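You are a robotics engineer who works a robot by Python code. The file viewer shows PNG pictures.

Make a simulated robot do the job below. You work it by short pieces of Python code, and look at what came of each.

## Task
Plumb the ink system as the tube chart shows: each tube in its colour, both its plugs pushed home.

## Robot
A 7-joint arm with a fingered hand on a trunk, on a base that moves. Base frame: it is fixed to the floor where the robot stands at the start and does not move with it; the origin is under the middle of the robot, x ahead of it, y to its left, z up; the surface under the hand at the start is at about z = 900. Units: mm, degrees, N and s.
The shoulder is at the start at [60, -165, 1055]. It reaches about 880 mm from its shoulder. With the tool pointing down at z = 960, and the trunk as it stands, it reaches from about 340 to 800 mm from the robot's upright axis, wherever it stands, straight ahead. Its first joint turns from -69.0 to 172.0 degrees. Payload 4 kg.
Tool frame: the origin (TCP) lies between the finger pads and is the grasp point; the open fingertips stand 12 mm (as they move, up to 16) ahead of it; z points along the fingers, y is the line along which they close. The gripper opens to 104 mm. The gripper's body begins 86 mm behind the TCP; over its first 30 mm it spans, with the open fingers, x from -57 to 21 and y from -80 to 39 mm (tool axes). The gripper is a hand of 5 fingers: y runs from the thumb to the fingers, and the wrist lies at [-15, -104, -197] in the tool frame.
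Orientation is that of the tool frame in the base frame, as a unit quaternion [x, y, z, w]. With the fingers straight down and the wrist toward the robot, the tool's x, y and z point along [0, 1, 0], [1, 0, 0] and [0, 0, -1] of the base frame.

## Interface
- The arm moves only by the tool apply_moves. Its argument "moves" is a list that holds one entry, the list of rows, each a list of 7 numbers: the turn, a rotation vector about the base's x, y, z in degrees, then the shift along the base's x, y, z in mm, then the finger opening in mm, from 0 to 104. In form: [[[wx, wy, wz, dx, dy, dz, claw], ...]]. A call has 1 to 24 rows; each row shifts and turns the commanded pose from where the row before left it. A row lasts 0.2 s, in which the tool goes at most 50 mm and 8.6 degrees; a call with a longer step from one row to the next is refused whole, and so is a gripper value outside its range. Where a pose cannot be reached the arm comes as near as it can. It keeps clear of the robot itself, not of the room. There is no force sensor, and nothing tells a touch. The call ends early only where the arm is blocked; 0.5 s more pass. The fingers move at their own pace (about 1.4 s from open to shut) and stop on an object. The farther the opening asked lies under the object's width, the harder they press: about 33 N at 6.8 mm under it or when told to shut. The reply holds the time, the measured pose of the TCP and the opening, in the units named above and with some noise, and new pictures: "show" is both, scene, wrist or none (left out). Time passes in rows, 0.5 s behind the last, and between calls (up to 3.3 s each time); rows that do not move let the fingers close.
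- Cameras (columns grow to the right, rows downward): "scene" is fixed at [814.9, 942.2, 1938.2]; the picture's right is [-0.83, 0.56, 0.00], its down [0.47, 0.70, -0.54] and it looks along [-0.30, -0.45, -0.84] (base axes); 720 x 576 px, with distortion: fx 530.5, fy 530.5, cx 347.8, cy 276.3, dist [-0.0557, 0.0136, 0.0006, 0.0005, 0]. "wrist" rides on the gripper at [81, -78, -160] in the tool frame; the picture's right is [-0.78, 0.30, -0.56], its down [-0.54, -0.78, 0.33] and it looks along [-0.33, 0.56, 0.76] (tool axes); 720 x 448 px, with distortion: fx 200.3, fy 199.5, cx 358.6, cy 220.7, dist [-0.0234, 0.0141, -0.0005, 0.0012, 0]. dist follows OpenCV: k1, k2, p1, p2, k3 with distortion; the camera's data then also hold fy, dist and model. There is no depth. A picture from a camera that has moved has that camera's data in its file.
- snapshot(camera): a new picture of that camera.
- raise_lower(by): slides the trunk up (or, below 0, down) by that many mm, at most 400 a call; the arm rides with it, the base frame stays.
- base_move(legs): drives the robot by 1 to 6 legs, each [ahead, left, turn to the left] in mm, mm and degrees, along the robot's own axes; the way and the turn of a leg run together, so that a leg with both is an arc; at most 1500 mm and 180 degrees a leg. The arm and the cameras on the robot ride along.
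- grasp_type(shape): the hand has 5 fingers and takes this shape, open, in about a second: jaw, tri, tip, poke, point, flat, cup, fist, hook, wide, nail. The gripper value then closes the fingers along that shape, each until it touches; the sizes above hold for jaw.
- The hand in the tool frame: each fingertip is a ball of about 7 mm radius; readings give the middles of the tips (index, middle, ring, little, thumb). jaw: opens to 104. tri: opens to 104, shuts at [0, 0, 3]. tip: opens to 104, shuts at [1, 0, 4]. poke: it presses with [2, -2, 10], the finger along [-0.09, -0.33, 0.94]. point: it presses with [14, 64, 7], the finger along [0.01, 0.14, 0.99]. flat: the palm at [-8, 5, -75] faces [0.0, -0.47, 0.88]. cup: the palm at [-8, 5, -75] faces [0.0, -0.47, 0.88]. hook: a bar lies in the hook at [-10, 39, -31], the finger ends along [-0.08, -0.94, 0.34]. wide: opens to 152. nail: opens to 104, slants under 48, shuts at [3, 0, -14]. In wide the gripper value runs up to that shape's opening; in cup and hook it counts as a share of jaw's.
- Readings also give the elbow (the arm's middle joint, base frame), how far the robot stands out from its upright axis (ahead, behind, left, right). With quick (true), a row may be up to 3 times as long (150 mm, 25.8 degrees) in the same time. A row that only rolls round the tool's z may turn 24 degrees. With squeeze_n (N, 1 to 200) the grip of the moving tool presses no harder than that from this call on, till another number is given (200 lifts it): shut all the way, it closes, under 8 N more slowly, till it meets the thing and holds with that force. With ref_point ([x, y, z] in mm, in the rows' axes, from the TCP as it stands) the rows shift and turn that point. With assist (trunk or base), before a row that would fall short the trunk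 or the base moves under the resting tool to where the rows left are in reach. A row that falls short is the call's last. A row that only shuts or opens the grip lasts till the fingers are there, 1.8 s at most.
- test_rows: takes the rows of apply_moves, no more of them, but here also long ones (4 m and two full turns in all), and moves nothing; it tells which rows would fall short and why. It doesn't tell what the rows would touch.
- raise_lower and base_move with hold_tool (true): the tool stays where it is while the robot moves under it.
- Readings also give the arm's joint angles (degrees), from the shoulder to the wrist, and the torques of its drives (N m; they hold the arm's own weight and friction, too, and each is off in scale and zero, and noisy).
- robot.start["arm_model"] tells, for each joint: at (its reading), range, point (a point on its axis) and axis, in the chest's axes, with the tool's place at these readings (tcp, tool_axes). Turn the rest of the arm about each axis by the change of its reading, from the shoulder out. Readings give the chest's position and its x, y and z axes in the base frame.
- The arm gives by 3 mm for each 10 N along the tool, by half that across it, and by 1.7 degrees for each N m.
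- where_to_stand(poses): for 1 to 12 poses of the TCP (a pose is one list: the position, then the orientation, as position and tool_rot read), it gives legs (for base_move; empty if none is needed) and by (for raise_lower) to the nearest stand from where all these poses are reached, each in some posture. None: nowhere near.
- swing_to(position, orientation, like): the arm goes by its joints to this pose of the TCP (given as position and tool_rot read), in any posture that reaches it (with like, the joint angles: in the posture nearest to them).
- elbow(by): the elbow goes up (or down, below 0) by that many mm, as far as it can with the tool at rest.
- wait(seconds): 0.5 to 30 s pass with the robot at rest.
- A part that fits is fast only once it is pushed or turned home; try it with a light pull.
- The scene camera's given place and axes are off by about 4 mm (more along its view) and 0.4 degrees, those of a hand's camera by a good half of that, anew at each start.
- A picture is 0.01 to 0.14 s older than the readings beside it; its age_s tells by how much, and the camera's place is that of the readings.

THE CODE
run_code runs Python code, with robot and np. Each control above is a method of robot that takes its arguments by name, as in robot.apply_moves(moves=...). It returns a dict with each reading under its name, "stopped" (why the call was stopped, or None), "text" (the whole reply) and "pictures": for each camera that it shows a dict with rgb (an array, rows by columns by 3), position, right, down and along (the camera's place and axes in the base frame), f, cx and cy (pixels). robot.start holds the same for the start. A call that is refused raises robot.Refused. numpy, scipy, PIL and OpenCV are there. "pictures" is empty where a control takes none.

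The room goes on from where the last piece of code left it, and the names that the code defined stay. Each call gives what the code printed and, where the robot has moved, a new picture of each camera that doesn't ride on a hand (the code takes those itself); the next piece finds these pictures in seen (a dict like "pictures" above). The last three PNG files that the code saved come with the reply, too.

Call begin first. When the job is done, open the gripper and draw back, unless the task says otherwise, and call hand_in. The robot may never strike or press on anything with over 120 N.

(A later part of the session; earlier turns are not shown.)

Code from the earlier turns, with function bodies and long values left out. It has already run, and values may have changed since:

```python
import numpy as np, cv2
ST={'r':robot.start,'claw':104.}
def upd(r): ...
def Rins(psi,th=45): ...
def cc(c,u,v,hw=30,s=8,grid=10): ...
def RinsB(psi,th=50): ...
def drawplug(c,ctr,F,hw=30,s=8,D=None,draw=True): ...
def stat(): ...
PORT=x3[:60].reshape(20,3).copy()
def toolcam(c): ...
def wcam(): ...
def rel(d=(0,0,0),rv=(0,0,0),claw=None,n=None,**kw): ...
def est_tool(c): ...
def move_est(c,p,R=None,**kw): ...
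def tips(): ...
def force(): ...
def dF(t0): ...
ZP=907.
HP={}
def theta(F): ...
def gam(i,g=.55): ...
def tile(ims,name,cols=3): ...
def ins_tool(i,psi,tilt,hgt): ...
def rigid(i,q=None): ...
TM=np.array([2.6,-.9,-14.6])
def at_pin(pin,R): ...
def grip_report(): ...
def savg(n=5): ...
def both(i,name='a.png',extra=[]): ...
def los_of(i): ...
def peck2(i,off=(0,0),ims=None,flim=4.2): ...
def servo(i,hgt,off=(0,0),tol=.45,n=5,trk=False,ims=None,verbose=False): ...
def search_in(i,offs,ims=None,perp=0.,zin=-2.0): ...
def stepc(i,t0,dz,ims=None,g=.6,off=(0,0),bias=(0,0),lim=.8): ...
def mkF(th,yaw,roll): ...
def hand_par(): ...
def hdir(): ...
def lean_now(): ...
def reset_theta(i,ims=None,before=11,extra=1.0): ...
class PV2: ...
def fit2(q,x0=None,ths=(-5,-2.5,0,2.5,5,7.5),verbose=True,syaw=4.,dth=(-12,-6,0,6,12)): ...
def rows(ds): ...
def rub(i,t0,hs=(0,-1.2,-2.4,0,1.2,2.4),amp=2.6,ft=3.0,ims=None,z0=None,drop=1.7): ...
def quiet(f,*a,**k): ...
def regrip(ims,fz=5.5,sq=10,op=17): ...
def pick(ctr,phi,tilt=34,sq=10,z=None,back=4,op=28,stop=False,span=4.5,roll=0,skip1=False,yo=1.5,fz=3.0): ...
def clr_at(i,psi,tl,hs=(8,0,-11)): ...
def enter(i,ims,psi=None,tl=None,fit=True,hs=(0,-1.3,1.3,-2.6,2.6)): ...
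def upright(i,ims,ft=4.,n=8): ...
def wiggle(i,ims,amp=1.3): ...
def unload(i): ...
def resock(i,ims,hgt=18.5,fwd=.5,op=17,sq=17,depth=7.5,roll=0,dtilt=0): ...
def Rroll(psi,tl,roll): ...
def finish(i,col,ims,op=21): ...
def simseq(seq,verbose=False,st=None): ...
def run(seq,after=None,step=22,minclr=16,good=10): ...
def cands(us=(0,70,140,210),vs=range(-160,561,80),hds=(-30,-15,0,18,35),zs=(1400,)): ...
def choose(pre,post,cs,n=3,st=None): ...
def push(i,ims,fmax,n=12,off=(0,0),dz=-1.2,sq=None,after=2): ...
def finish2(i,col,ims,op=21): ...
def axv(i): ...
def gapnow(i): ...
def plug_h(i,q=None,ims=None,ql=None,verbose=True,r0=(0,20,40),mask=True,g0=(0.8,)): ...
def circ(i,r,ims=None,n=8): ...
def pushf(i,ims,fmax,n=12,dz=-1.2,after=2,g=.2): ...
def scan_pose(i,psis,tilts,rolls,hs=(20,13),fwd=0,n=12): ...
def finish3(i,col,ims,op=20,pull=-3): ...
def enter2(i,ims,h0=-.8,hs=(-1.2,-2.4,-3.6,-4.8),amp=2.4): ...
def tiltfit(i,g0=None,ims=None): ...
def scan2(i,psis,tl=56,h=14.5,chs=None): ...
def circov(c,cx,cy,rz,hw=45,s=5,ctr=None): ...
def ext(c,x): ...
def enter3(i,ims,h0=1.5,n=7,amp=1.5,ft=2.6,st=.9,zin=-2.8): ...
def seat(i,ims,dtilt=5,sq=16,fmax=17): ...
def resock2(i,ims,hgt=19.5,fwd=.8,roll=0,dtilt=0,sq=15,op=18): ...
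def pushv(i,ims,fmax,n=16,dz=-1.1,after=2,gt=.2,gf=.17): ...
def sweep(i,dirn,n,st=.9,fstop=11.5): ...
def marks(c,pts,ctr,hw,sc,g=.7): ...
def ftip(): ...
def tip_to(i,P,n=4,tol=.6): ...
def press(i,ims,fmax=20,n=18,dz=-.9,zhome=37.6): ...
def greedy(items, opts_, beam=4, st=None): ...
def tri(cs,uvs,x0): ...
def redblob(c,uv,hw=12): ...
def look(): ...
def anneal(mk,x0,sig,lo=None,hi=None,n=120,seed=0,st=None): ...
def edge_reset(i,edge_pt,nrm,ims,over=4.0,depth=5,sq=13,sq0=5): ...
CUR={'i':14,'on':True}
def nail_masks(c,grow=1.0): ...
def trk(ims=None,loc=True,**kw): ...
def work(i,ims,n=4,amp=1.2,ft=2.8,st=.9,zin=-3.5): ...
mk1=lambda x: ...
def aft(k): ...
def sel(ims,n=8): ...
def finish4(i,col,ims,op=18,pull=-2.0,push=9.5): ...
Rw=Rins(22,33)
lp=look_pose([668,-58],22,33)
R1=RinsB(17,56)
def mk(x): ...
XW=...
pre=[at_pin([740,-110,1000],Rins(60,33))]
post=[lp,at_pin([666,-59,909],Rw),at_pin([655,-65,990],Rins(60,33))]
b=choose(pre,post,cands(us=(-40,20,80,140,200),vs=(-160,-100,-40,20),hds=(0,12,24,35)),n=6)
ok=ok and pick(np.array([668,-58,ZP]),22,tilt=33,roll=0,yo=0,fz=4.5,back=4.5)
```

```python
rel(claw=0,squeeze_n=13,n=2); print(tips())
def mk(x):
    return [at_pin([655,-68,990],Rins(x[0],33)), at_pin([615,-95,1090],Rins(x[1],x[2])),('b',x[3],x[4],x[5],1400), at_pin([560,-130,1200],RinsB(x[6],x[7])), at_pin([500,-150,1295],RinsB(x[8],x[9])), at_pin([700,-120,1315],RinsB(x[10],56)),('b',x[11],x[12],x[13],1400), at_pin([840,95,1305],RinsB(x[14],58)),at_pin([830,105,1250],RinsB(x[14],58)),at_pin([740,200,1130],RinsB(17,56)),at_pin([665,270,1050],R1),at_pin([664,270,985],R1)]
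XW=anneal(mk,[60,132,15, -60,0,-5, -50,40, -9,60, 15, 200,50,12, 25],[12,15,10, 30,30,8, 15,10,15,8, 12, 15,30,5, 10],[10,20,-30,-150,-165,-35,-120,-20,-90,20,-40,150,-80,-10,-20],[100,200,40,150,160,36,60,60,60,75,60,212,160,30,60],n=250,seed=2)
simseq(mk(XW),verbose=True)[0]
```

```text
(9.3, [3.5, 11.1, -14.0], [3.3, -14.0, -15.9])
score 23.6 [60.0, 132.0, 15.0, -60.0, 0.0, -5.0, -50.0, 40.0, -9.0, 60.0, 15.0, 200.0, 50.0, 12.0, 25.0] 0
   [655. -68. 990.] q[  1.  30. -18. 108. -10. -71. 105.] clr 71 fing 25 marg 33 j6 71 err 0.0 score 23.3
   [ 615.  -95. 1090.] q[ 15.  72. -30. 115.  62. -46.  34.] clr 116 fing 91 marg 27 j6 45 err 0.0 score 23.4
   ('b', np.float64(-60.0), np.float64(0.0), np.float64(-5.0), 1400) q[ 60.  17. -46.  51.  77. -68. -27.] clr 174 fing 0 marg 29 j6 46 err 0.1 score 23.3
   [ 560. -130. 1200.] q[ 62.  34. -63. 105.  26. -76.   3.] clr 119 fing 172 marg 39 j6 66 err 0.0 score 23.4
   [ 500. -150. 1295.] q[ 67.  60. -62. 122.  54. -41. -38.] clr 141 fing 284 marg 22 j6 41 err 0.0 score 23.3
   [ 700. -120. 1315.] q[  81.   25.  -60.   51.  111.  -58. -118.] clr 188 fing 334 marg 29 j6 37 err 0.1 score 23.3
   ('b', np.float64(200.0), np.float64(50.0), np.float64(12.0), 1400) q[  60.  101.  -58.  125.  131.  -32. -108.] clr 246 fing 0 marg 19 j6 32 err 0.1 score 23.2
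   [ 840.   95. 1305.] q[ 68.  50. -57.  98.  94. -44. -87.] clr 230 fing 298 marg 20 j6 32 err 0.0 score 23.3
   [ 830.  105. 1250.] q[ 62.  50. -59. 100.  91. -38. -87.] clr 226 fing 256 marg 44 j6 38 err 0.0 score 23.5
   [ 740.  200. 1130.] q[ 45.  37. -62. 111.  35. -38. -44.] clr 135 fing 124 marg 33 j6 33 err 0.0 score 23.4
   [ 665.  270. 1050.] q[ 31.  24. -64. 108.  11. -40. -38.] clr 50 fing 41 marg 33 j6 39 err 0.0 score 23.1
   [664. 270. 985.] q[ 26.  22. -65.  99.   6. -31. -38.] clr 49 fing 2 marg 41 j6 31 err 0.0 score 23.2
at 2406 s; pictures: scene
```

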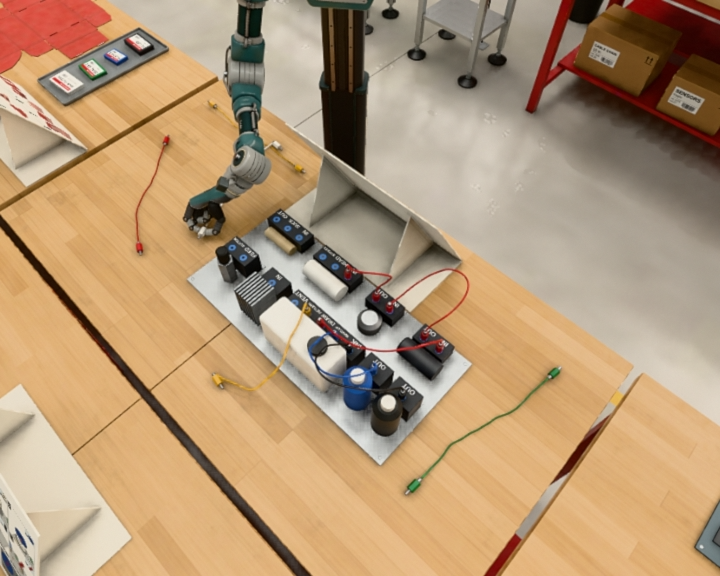

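```python
def mk(x):
    return [at_pin([655,-68,990],Rins(x[0],33)), at_pin([615,-95,1090],Rins(x[1],x[2])),('b',x[3],x[4],x[5],1400), at_pin([570,-130,1190],Rins(x[6],x[7])), at_pin([530,-145,1280],Rins(x[8],x[9])), at_pin([620,-140,1305],Rins(x[15],x[16])), at_pin([700,-120,1315],RinsB(x[10],56)),('b',x[11],x[12],x[13],1400), at_pin([840,95,1305],RinsB(x[14],58)),at_pin([830,105,1250],RinsB(x[14],58)),at_pin([740,200,1130],RinsB(17,56)),at_pin([665,270,1050],R1),at_pin([664,270,985],R1)]
XW=anneal(mk,[60,80,33, -60,0,-5, 90,30, 105,20, 0, 200,50,12, 25,140,0],[12,10,8, 30,30,8, 10,8,10,8, 12, 15,30,5, 10,12,10],[10,20,10,-180,-165,-35,20,5,20,0,-60,150,-80,-10,-20,100,-30],[80,90,60,150,160,36,100,60,115,60,60,212,160,30,60,200,40],n=300,seed=2)
simseq(mk(XW),verbose=True)[0]
```

```text
score 23.5 [37.0, 90.0, 34.0, -34.0, 72.0, 1.0, 72.0, 5.0, 114.0, 24.0, 33.0, 206.0, 4.0, 22.0, 8.0, 150.0, -15.0] 107
   [655. -68. 990.] q[  6.  18. -18. 104. -26. -87. 116.] clr 52 fing 47 marg 28 j6 86 err 0.0 score 23.1
   [ 615.  -95. 1090.] q[ -9.  54.  -5. 126.  25. -57.  84.] clr 64 fing 85 marg 18 j6 57 err 0.0 score 23.1
   ('b', np.float64(-34.26444620229224), np.float64(72.33510655098729), np.float64(0.9554592343044366), 1400) q[ 38.  41. -33.  82.  67. -52.  26.] clr 170 fing 0 marg 18 j6 52 err 0.0 score 23.3
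   [ 570. -130. 1190.] q[ 51.  46. -42. 104.  38. -88.  58.] clr 162 fing 191 marg 27 j6 57 err 0.1 score 23.3
   [ 530. -145. 1280.] q[ 52.  54. -27.  94.  88. -82.  10.] clr 168 fing 288 marg 30 j6 78 err 0.0 score 23.4
   [ 620. -140. 1305.] q[ 69.  42. -38.  79.  75. -84. -39.] clr 219 fing 343 marg 30 j6 83 err 0.0 score 23.4
   [ 700. -120. 1315.] q[  78.   27.  -29.   34.   99.  -92. -140.] clr 269 fing 337 marg 23 j6 78 err 0.1 score 23.3
   ('b', np.float64(206.28743711373716), np.float64(3.6844184781272187), np.float64(21.590026521408728), 1400) q[ -14.   61.   42.  122.  114.  -74. -102.] clr 246 fing 0 marg 22 j6 70 err 0.2 score 23.2
   [ 840.   95. 1305.] q[ 61.  55. -50. 112.  54. -50. -42.] clr 236 fing 298 marg 21 j6 34 err 0.3 score 23.0
   [ 830.  105. 1250.] q[ 54.  54. -51. 113.  45. -45. -38.] clr 226 fing 257 marg 31 j6 45 err 0.0 score 23.4
   [ 740.  200. 1130.] q[ 41.  40. -58. 113.  26. -42. -34.] clr 135 fing 124 marg 29 j6 42 err 0.0 score 23.4
   [ 665.  270. 1050.] q[ 30.  25. -61. 108.   4. -44. -29.] clr 65 fing 41 marg 31 j6 43 err 0.0 score 23.3
   [664. 270. 985.] q[ 24.  23. -61.  99.  -3. -34. -28.] clr 49 fing 2 marg 40 j6 34 err 0.0 score 23.2
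at 2406 s; pictures: none, as the robot has not moved
```

```python
seq=mk(XW); ims=[]
ok=run(seq[:5],aft,step=16); upd(robot.wait(seconds=1)); s=savg(2); tile(ims+[cc(s,230,150,110,2)],'pk.png',6)
```

```text
t 2425.9 tcp [ 527.54 -139.28 1266.5 ] q [ 50.  52. -23.  95.  86. -84.  10.] elb [ 209. -350. 1274.] open 8.8 clr [211. 355.] chest [ -30.   71. 1400.]
at 2428 s; pictures: scene, pk.png
```

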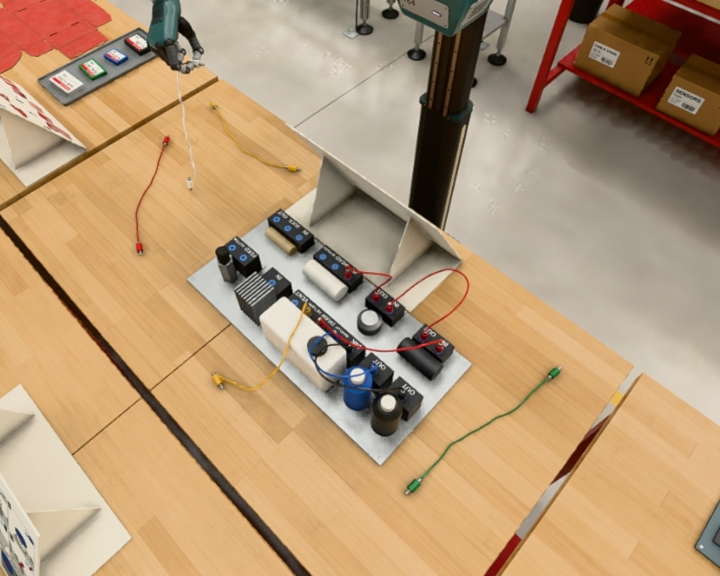

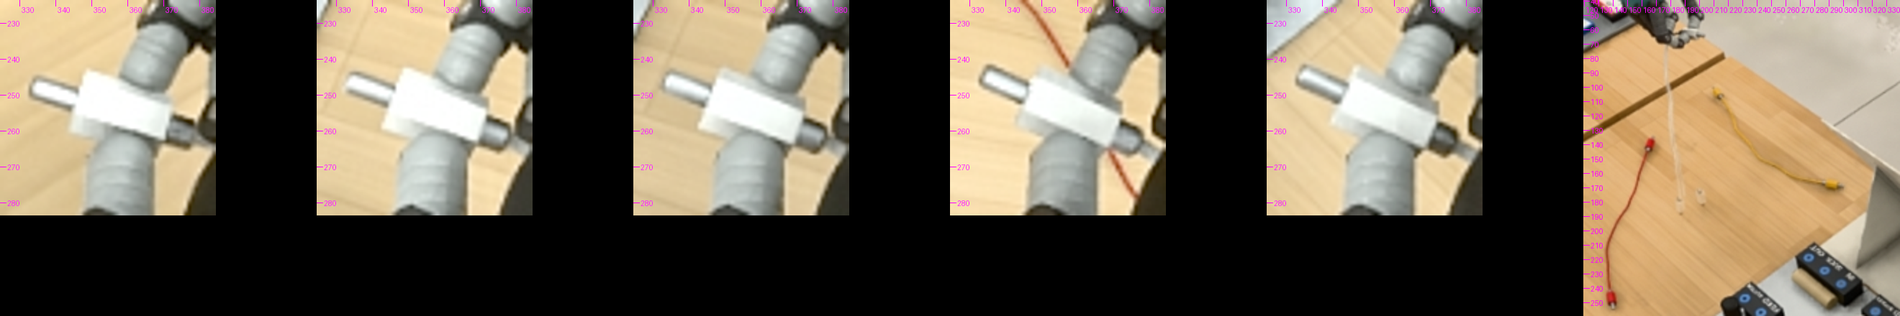

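```python
ims=[]; ok=run(seq[5:9],aft,step=16); upd(robot.wait(seconds=3)); trk(ims); s=savg(2); tile(ims+[cc(s,130,240,110,2)],'pk.png',4)
```

```text
t 2450.5 tcp [ 851.86   96.75 1299.9 ] q [ 47.  45. -30. 114.  51. -62. -51.] elb [ 590. -272. 1246.] open 9.1 clr [218. 312.] chest [ 210.    2. 1402.]
  fit2 [(90, -5.0, 92), (86, -2.5, 89), (81, 0.0, 92), (76, 2.5, 96), (72, 5.0, 99), (66, 7.5, 103)]
  grip: along 3.5 shallow 0.5 theta 85.2 yaw -1.9 off flats 7
     tip [ 28.59  -2.75 -11.6 ]
at 2454 s; pictures: scene, pk.png
```

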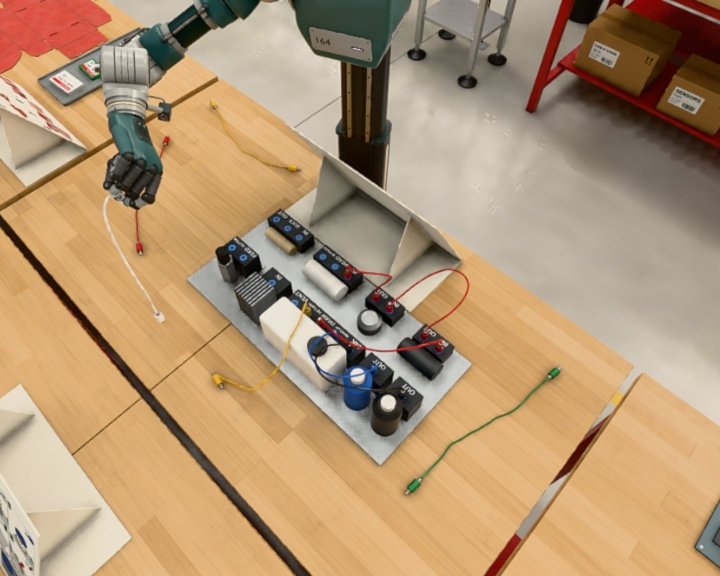

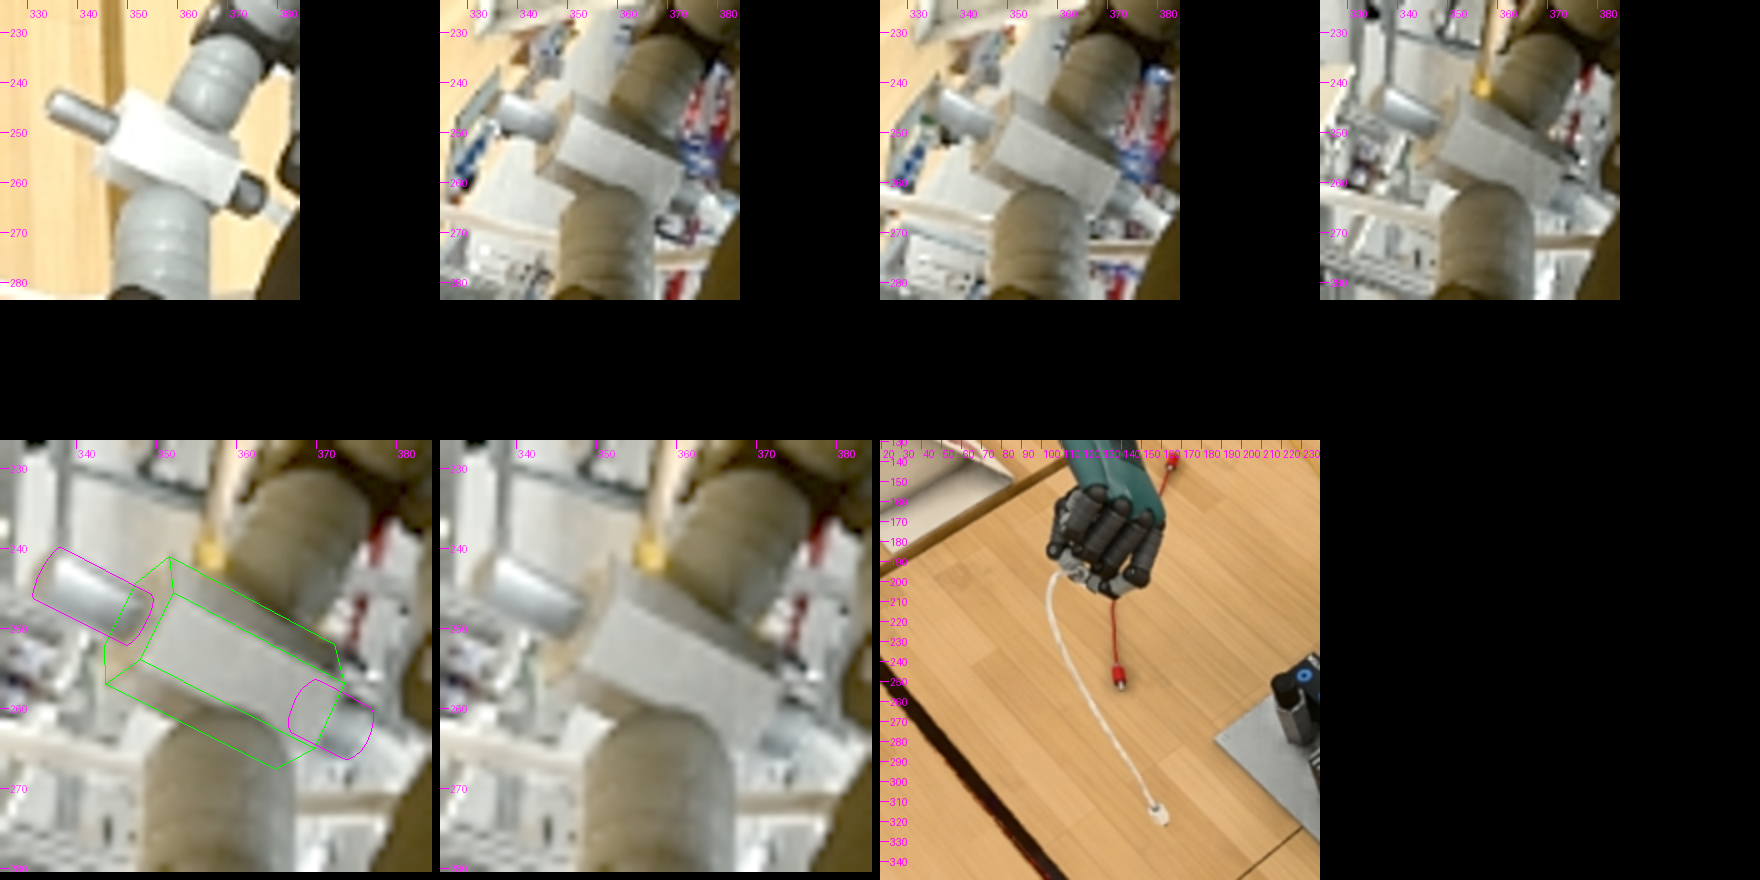

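```python
ims=[]
seq=[at_pin([855,80,1285],RinsB(12,58)),at_pin([840,100,1235],RinsB(14,58)),at_pin([800,180,1150],RinsB(12,56)),at_pin([775,268,1075],RinsB(8,54))]
print(simseq(seq+[at_pin([765,270,1022],RinsB(8,54))],verbose=True)[0])
ok=run(seq,aft,step=14); trk(ims); q=wcam(); tile(ims+[cc(q,360,224,220,1)],'pk.png',4)
```

```text
   [ 855.   80. 1285.] q[ 45.  48. -29. 107.  61. -54. -64.] clr 220 fing 298 marg 37 j6 54 err 0.1 score 23.3
   [ 840.  100. 1235.] q[ 39.  47. -31. 108.  57. -49. -64.] clr 215 fing 248 marg 36 j6 49 err 0.0 score 23.5
   [ 800.  180. 1150.] q[ 33.  33. -37. 107.  35. -48. -54.] clr 151 fing 152 marg 36 j6 48 err 0.0 score 23.5
   [ 775.  268. 1075.] q[ 30.  16. -42.  95.  15. -46. -48.] clr 87 fing 67 marg 39 j6 46 err 0.0 score 23.5
   [ 765.  270. 1022.] q[ 26.  15. -43.  90.  11. -39. -47.] clr 65 fing 14 marg 38 j6 39 err 0.0 score 23.3
23.790629297233988
t 2463.4 tcp [ 788.    269.52 1066.7 ] q [ 29.  16. -42.  96.  14. -47. -47.] elb [ 514. -135. 1119.] open 8.3 clr [92. 66.] chest [ 211.    5. 1400.]
  fit2 [(91, -5.0, 125), (87, -2.5, 114), (83, 0.0, 107), (79, 2.5, 107), (74, 5.0, 111), (68, 7.5, 119)]
  grip: along 3.2 shallow 1.7 theta 81.9 yaw 1.0 off flats 7
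     tip [27.95 -1.51 -8.95]
at 2463 s; pictures: scene, pk.png
```

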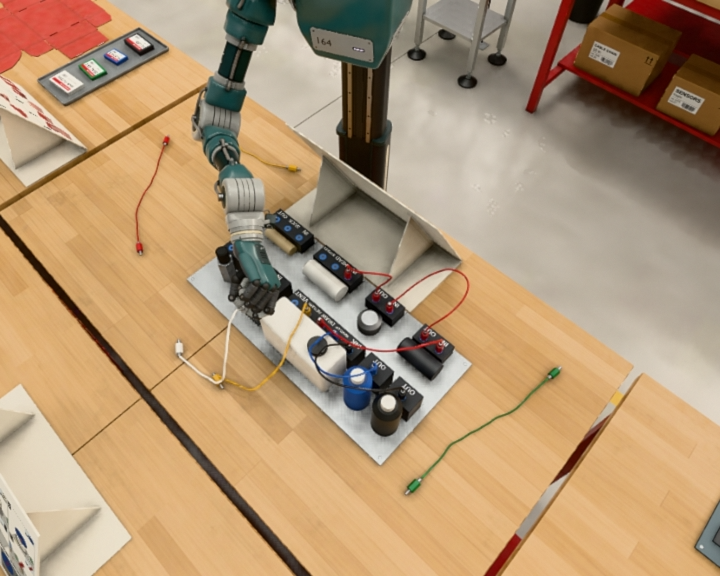

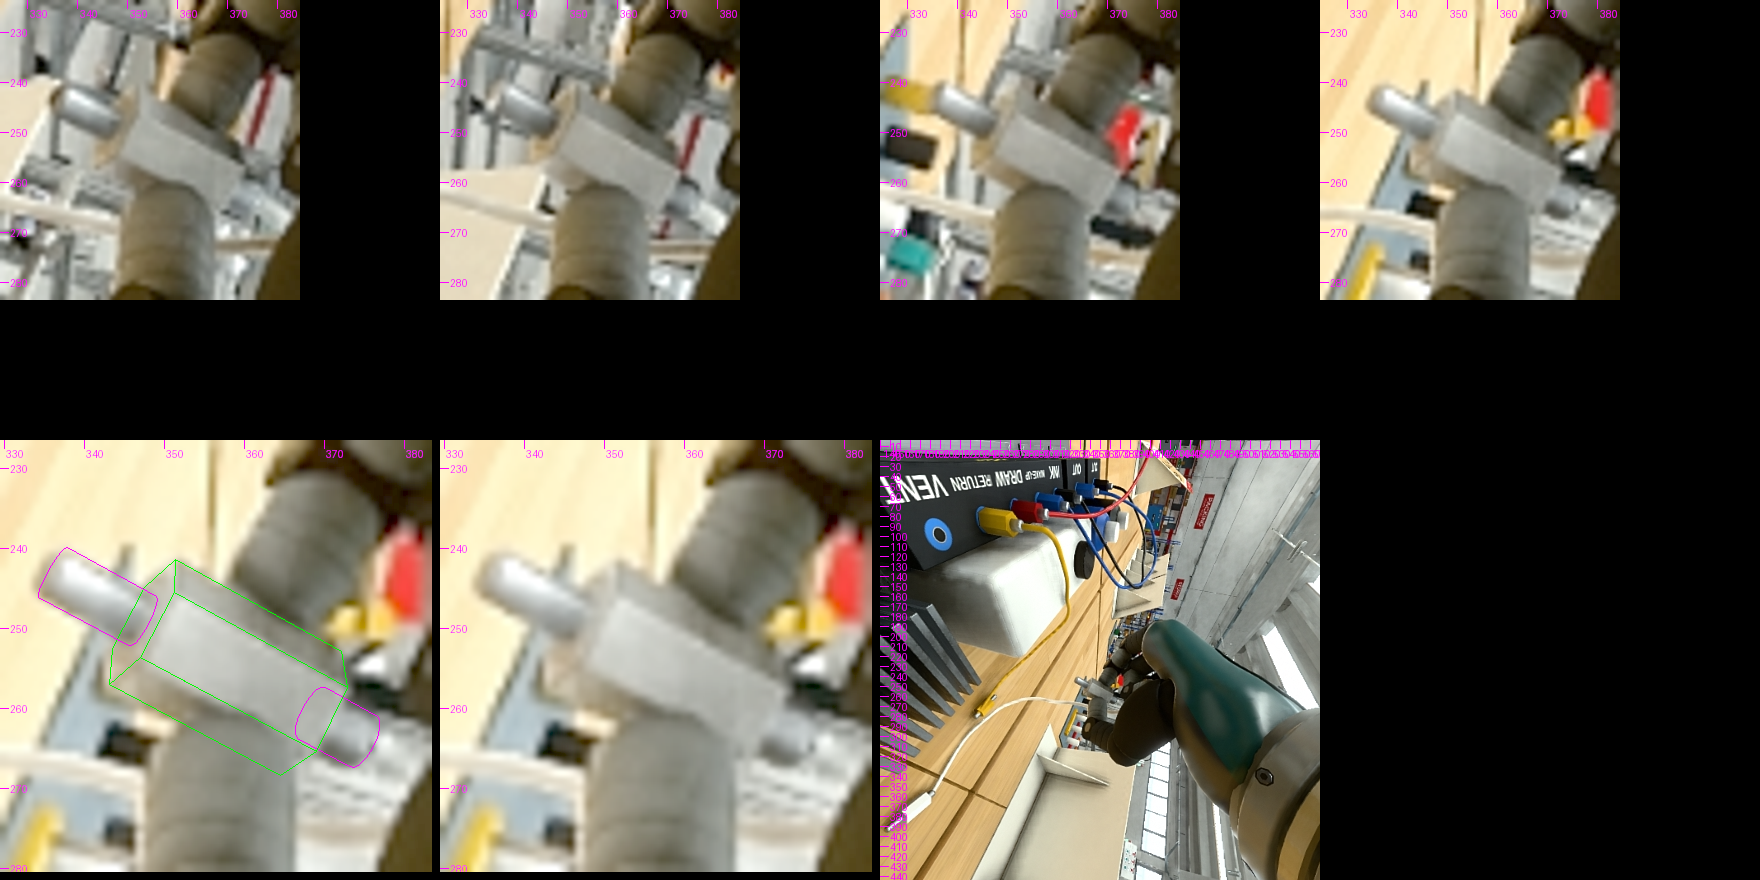

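```python
def tipw():
    q=wcam(); p,R=est_tool(q); HP.update(p=p,R=R); return p+R@HP['tip'],q
def tip_go(P,n=3):
    for k in range(n):
        e=np.array(P,float)-tipw()[0]
        if np.linalg.norm(e)<.9: break
        rel(e*.9)
    return tipw()[0]
ims=[]; print(tip_go([765,277,1020])); t0=force()[0]
for z in (1008,1001,995.5):
    P=tip_go([764,277,z],n=2); print(P,dF(t0).round(1))
q=wcam(); ims.append(cc(q,345,250,40,5)); 
for k in range(7):
    rel([-1.8,0,0]); P,q=tipw(); F=dF(t0); print(P.round(1),F.round(1),tips()); ims.append(gam(cc(q,352,252,27,8),.9))
    if F[0]>1.6: break
tile(ims,'pk.png',4)
```

```text
[ 765.    276.67 1020.16]
[ 763.26  277.06 1007.12] [ 1.   1.1 -0.6]
[ 763.35  277.42 1001.8 ] [ 2.   1.3 -1. ]
[763.05 278.75 994.99] [-1.  -1.4  1. ]
[761.2 278.9 994.9] [-0.5 -0.8  0.4] (8.8, [4.1, 9.9, -13.8], [2.6, -14.1, -13.9])
[758.4 277.2 995.1] [ 1.7  1.3 -0.6] (8.8, [4.1, 9.9, -13.8], [2.6, -14.1, -13.9])
at 2470 s; pictures: scene, pk.png
```

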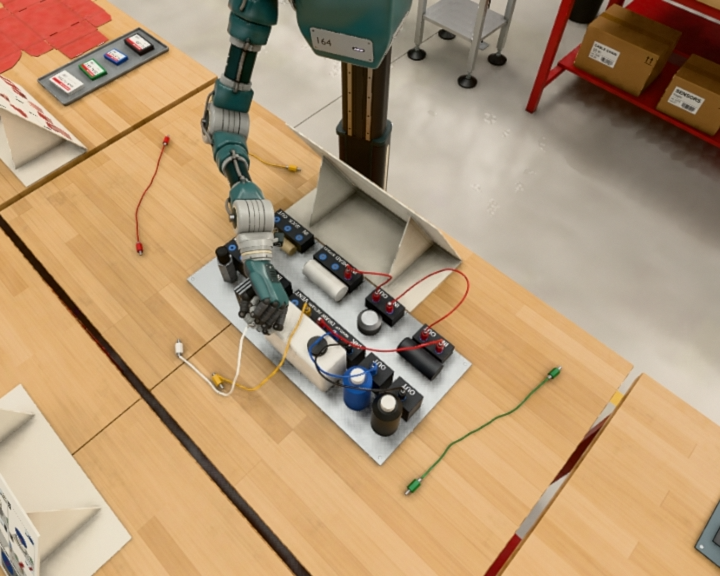

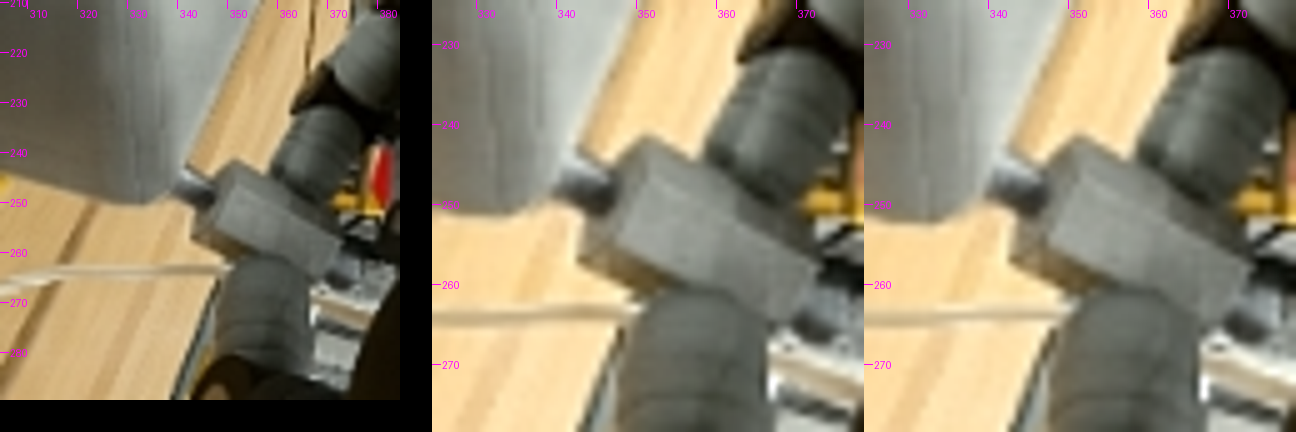

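```python
ims=[]; rel([-4,0,-1]); rel(claw=0,squeeze_n=7,n=2)
for k in range(6):
    rel([-2.5,0,0],n=2); q=wcam(); quiet(fit2,q,dth=(-12,-6,0)); P,q=tipw(); F=dF(t0); pin=HP['p']+HP['R']@TM
    print('tip',P.round(1),'pin',pin.round(1),'theta %.0f lean %.0f'%(theta(HP['F']),lean_now()),F.round(1),tips()); ims.append(gam(drawplug(toolcam(q),HP['c'],HP['F'],27,8),.8))
    if theta(HP['F'])<54 or F[0]>7 or ST['r']['opening']<6: break
rel(claw=0,squeeze_n=13,n=3); print(tips()); tile(ims,'pk.png',4)
```

```text
tip [758.1 277.3 993.7] pin [ 764.1  279.4 1018.7] theta 75 lean 21 [ 2.2  0.7 -0.8] (8.6, [3.1, 10.1, -13.8], [2.1, -15.0, -14.1])
tip [756.5 277.4 993. ] pin [ 759.9  279.9 1018.4] theta 70 lean 16 [ 4.2  2.3 -1.7] (8.5, [3.1, 10.1, -13.8], [2.1, -15.0, -14.1])
tip [759.3 278.6 993.4] pin [ 758.5  278.8 1018.8] theta 61 lean 7 [ 2.1 -0.2  0.7] (8.5, [3.1, 10.1, -13.8], [2.1, -15.0, -14.1])
tip [756.8 278.6 993.6] pin [ 754.8  279.4 1018.4] theta 52 lean -2 [ 1.4 -1.5  3.3] (8.7, [4.3, 9.7, -14.1], [2.6, -14.2, -14.7])
(7.8, [4.3, 9.7, -14.1], [2.6, -14.2, -14.7])
at 2476 s; pictures: scene, pk.png
```

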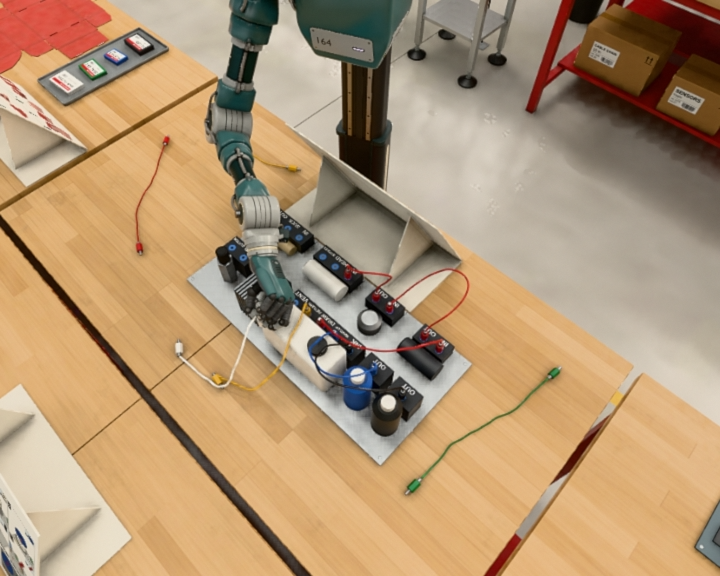

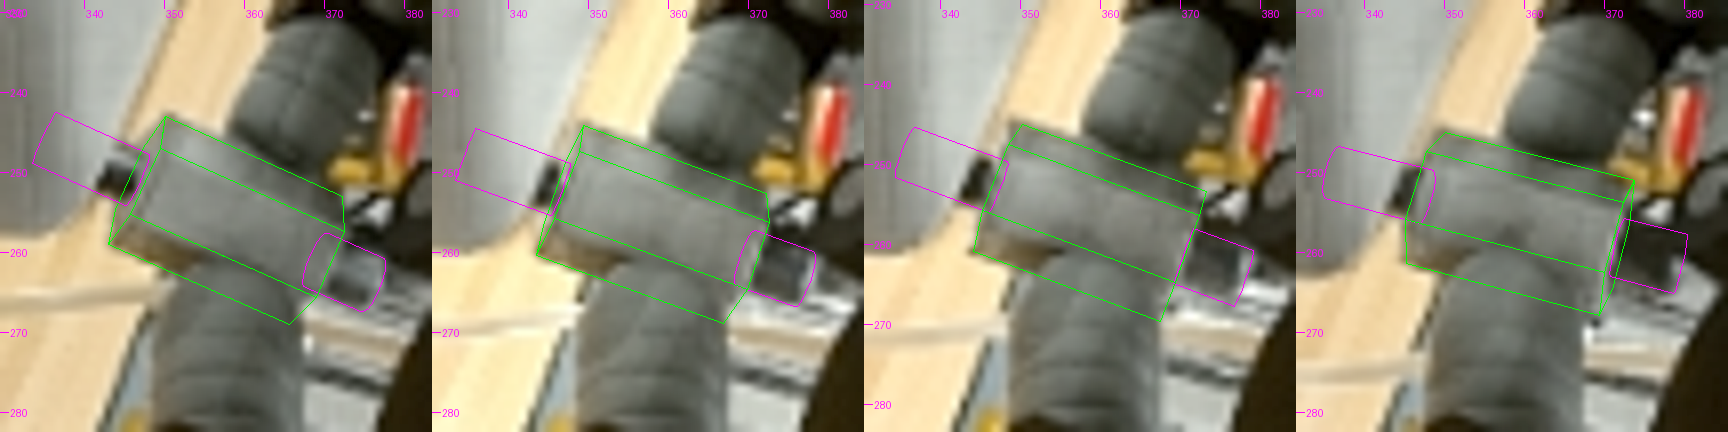

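```python
ims=[]; CUR.update(i=6,col='white'); rel([6,0,2],n=2); rel([0,0,28],n=3); trk(ims)
p,R=ins_tool(6,17,57,52); p2,R2=ins_tool(6,17,57,30)
seq=[(p+[20,0,0],R),(p+[-3,0,0],R),(p2+[-3,0,0],R2)]; print(simseq(seq+[at_pin([664,270,978],RinsB(17,58))],verbose=True)[0])
ok=run(seq); trk(ims)
p,R=ins_tool(6,17,58,12); move_est(wcam(),p+[-1.5,0,0],R); rel(); trk(ims); print(rigid(6),lean_now(),tips(),'pin',HP['p']+HP['R']@TM-PORT[6]); tile(ims,'pk.png',4)
```

```text
fit2 [(78, -5.0, 107), (74, -2.5, 99), (69, 0.0, 96), (64, 2.5, 96), (59, 5.0, 96), (54, 7.5, 98)]
  grip: along 2.9 shallow 1.8 theta 67.7 yaw 0.7 off flats 12
     tip [25.56 -2.17 -3.03]
   [ 687.  273. 1043.] q[ 21.  19. -47. 104.  11. -41. -49.] clr 60 fing 32 marg 39 j6 41 err 0.0 score 23.3
   [ 664.  273. 1043.] q[ 18.  18. -47. 107.   8. -43. -48.] clr 43 fing 34 marg 37 j6 43 err 0.0 score 20.6
   [ 664.  273. 1021.] q[ 17.  18. -47. 104.   6. -39. -48.] clr 47 fing 14 marg 40 j6 39 err 0.0 score 22.5
   [664. 270. 978.] q[ 14.  17. -48.  98.   3. -31. -48.] clr 36 fing 2 marg 40 j6 31 err 0.0 score 17.2
17.625265310593356
t 2480.6 tcp [ 677.64  275.47 1014.9 ] q [ 16.  18. -48. 104.   5. -39. -47.] elb [ 456. -169. 1090.] open 8.1 clr [50. 14.] chest [ 208.    5. 1400.]
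  fit2 [(68, -5.0, 75), (64, -2.5, 79), (58, 0.0, 85), (54, 2.5, 89), (49, 5.0, 94), (45, 7.5, 101)]
  grip: along 2.6 shallow 1.3 theta 67.2 yaw -4.0 off flats 6
     tip [25.33 -4.07 -3.45]
  fit2 [(68, -5.0, 79), (65, -2.5, 80), (59, 0.0, 86), (56, 2.5, 86), (50, 5.0, 95), (44, 7.5, 100)]
  grip: along 2.7 shallow 1.8 theta 65.7 yaw -3.0 off flats 7
     tip [24.89 -3.68 -2.41]
[-1.24  0.78 10.68] 7.733997296368628 (8.1, [4.4, 8.8, -14.2], [2.0, -14.2, -14.7]) pin [-0.65  3.99 36.03]
at 2482 s; pictures: scene, pk.png
```

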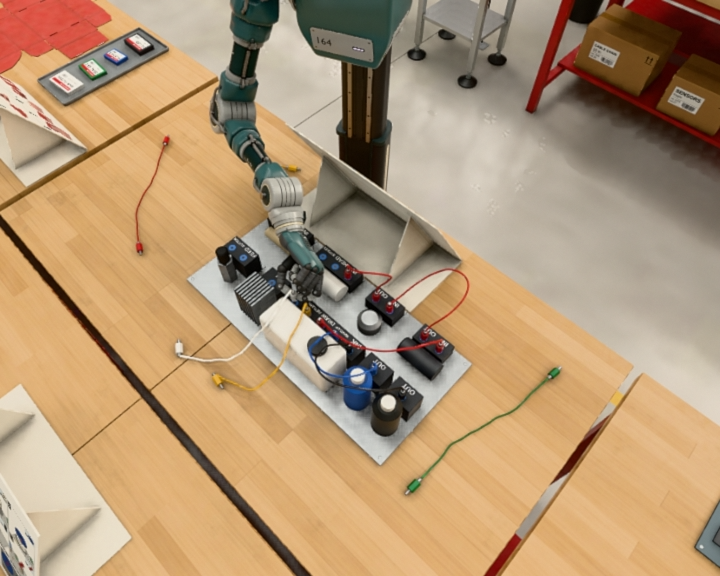

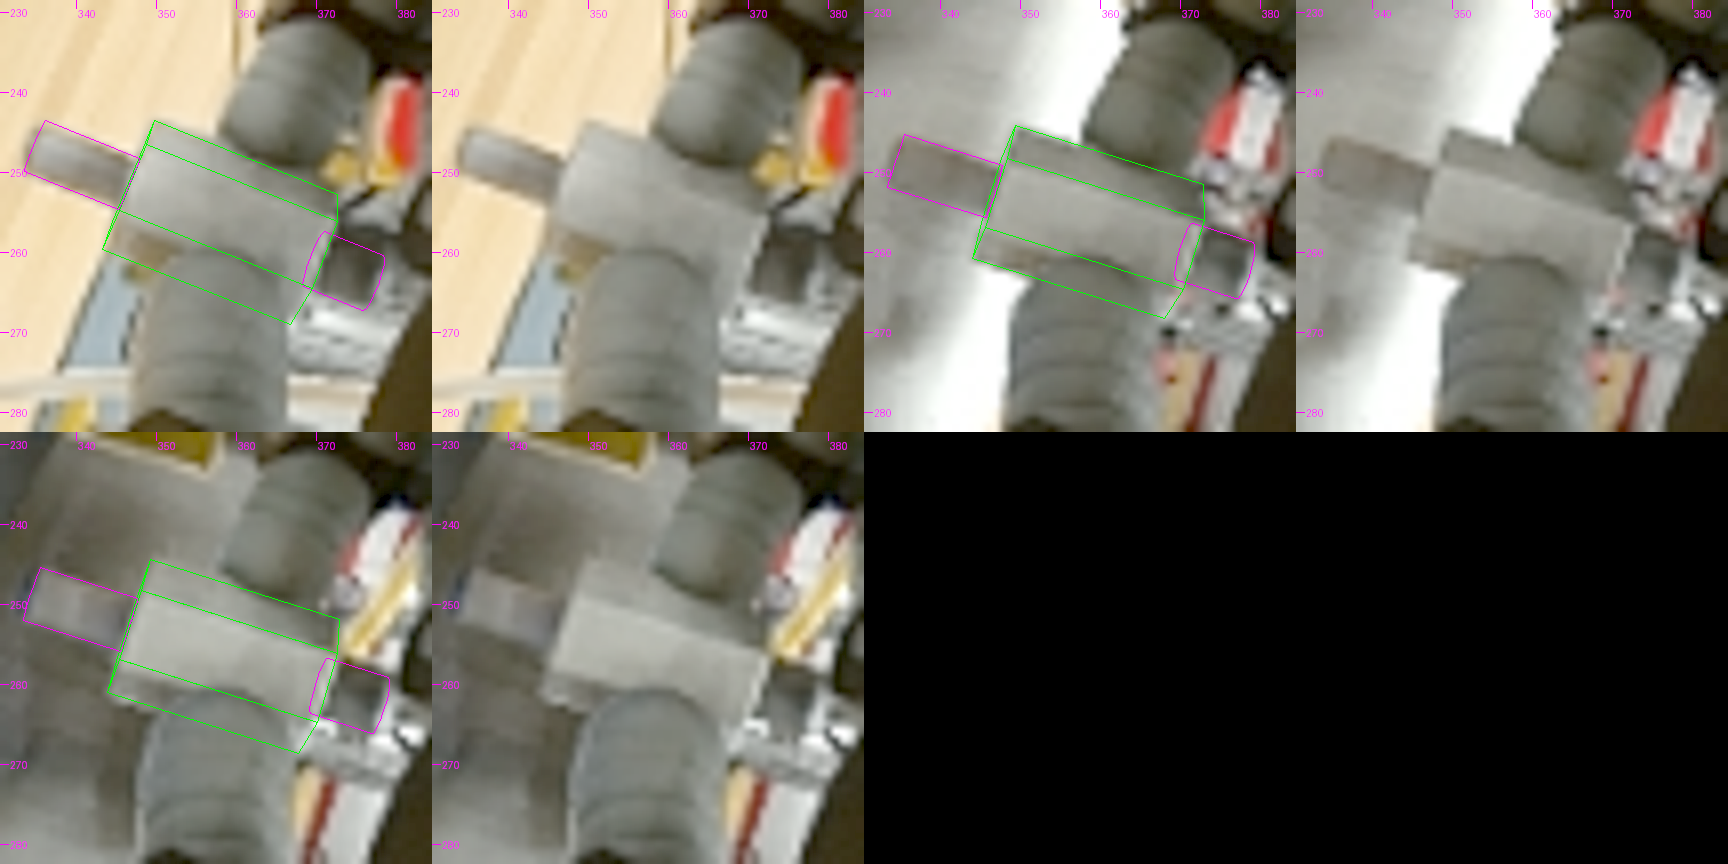

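```python
ims=[]; ok=enter3(6,ims,h0=0.0,n=4); print(ok,tips(),dF(HP['t0']).round(1)); x,e=tiltfit(6,8.5,ims); print(x.round(1),e); tile(ims,'pk.png',4)
```

```text
[0.8  0.2  7.88] lean 7.6
  peck: contact los 0.2 perp 1.2 z -1.4 | end z -1.4 F 3.7
  h -0.8 y 0.3 z -2.1 F 1.6
  h -1.6 y -0.2 z -2.1 F 4.1
  h -2.4 y 0.2 z -2.7 F 2.3
  h -3.6 y -0.3 z -2.7 F 3.8
False (6.7, [4.4, 8.8, -14.2], [3.6, -13.5, -14.6]) [2.  0.3 3.4]
[ 7.9  3.6 -2.2 -0.4  0.3] 84.18665759003784
at 2494 s; pictures: scene, pk.png
```

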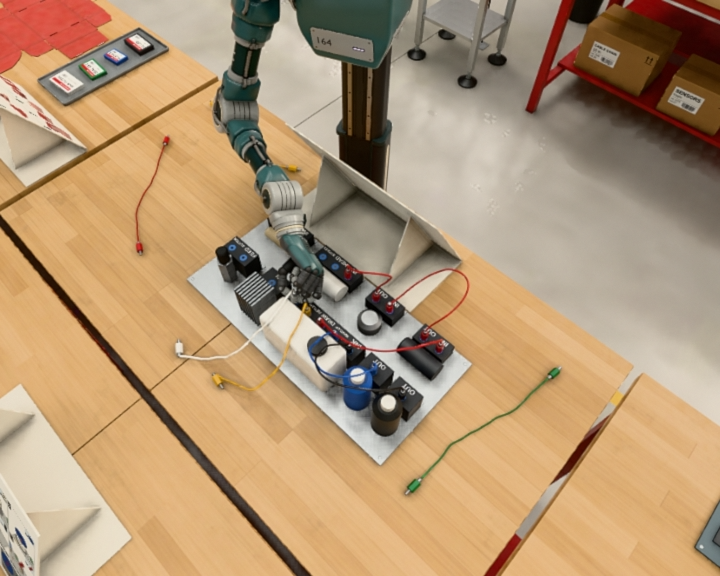

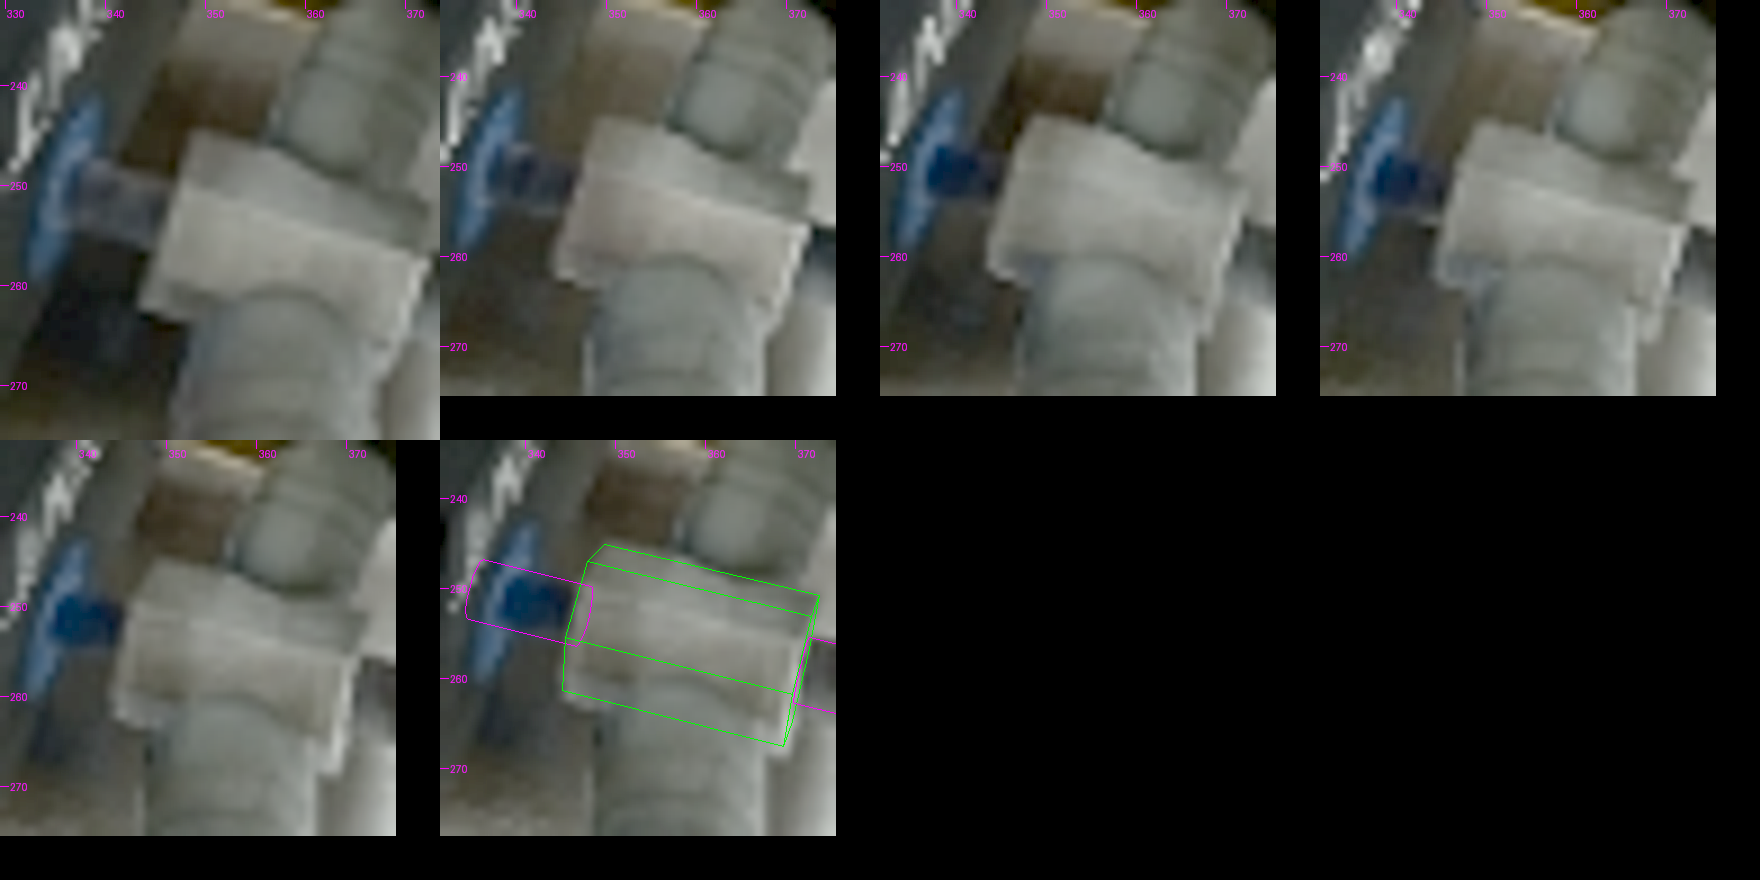

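```python
ims=[]; g=seat(6,ims,dtilt=0,sq=15); print(g,tips()); tile(sel(ims),'pk.png',4)
```

```text
F 3.8 z -4.1 [ 6.8  2.5 -1.5 -5.4  0.6] -0.1
  F 3.8 z -4.0 [ 7.   2.7 -1.8 -2.4  0.5] 0.4
  F 4.8 z -4.8 [ 6.4  2.  -1.4 -7.   0.5] 0.4
  F 6.0 z -5.1 [ 6.3  1.9  0.1 -3.   0.3] 0.4
  F 7.1 z -5.2 [ 6.2  1.9  1.3 -0.8  0.3] 0.8
  F 6.7 z -5.8 [ 5.7  1.2  1.8 -9.2  0.4] 0.6
  F 6.5 z -6.3 gap 5.6 tilt 0.9 4.0 e 83 [0.9 3.2 5.5] op 7.1 ix 4.4 th 3.4
  F 8.9 z -6.7 gap 5.5 tilt -0.4 2.1 e 72 [0.7 0.3 8.7] op 7.2 ix 4.4 th 3.4
  F 9.7 z -7.5 gap 4.9 tilt -0.4 3.5 e 86 [-0.2 -0.   9.7] op 7.2 ix 4.4 th 3.4
  F 10.0 z -7.9 gap 4.7 tilt 0.1 4.1 e 78 [0.8 0.4 9.7] op 7.2 ix 4.4 th 3.4
  F 11.3 z -8.4 gap 4.6 tilt 1.3 3.6 e 85 [-0.2  0.  11.3] op 7.0 ix 4.4 th 2.3
  F 12.0 z -8.8 gap 4.8 tilt 1.1 -0.0 e 89 [-1.  -1.7 12.7] op 7.0 ix 4.4 th 2.3
  F 9.2 z -11.5 gap 2.8 tilt 0.2 -3.5 e 78 [1.4 2.2 8.4] op 7.0 ix 4.4 th 1.4
  F 9.6 z -13.3 gap 1.2 tilt 0.0 -2.5 e 77 [-0.6  0.   9.7] op 7.1 ix 4.4 th 1.4
  HOME
  F 9.9 z -13.9 gap 0.6 tilt 0.2 -3.2 e 71 [-0.4  0.7  9.8] op 7.1 ix 4.4 th 1.4
  F 10.8 z -14.1 gap 0.8 tilt 1.3 -1.3 e 54 [ 0.3 -0.8 11. ] op 7.1 ix 4.4 th 1.4
  F 14.1 z -14.1 gap 0.4 tilt 1.5 -0.7 e 64 [-0.9 -1.7 14.7] op 7.3 ix 4.4 th 1.4
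0.4361045797777764 (7.3, [4.4, 8.8, -14.2], [1.4, -13.2, -14.3])
at 2502 s; pictures: scene, pk.png
```

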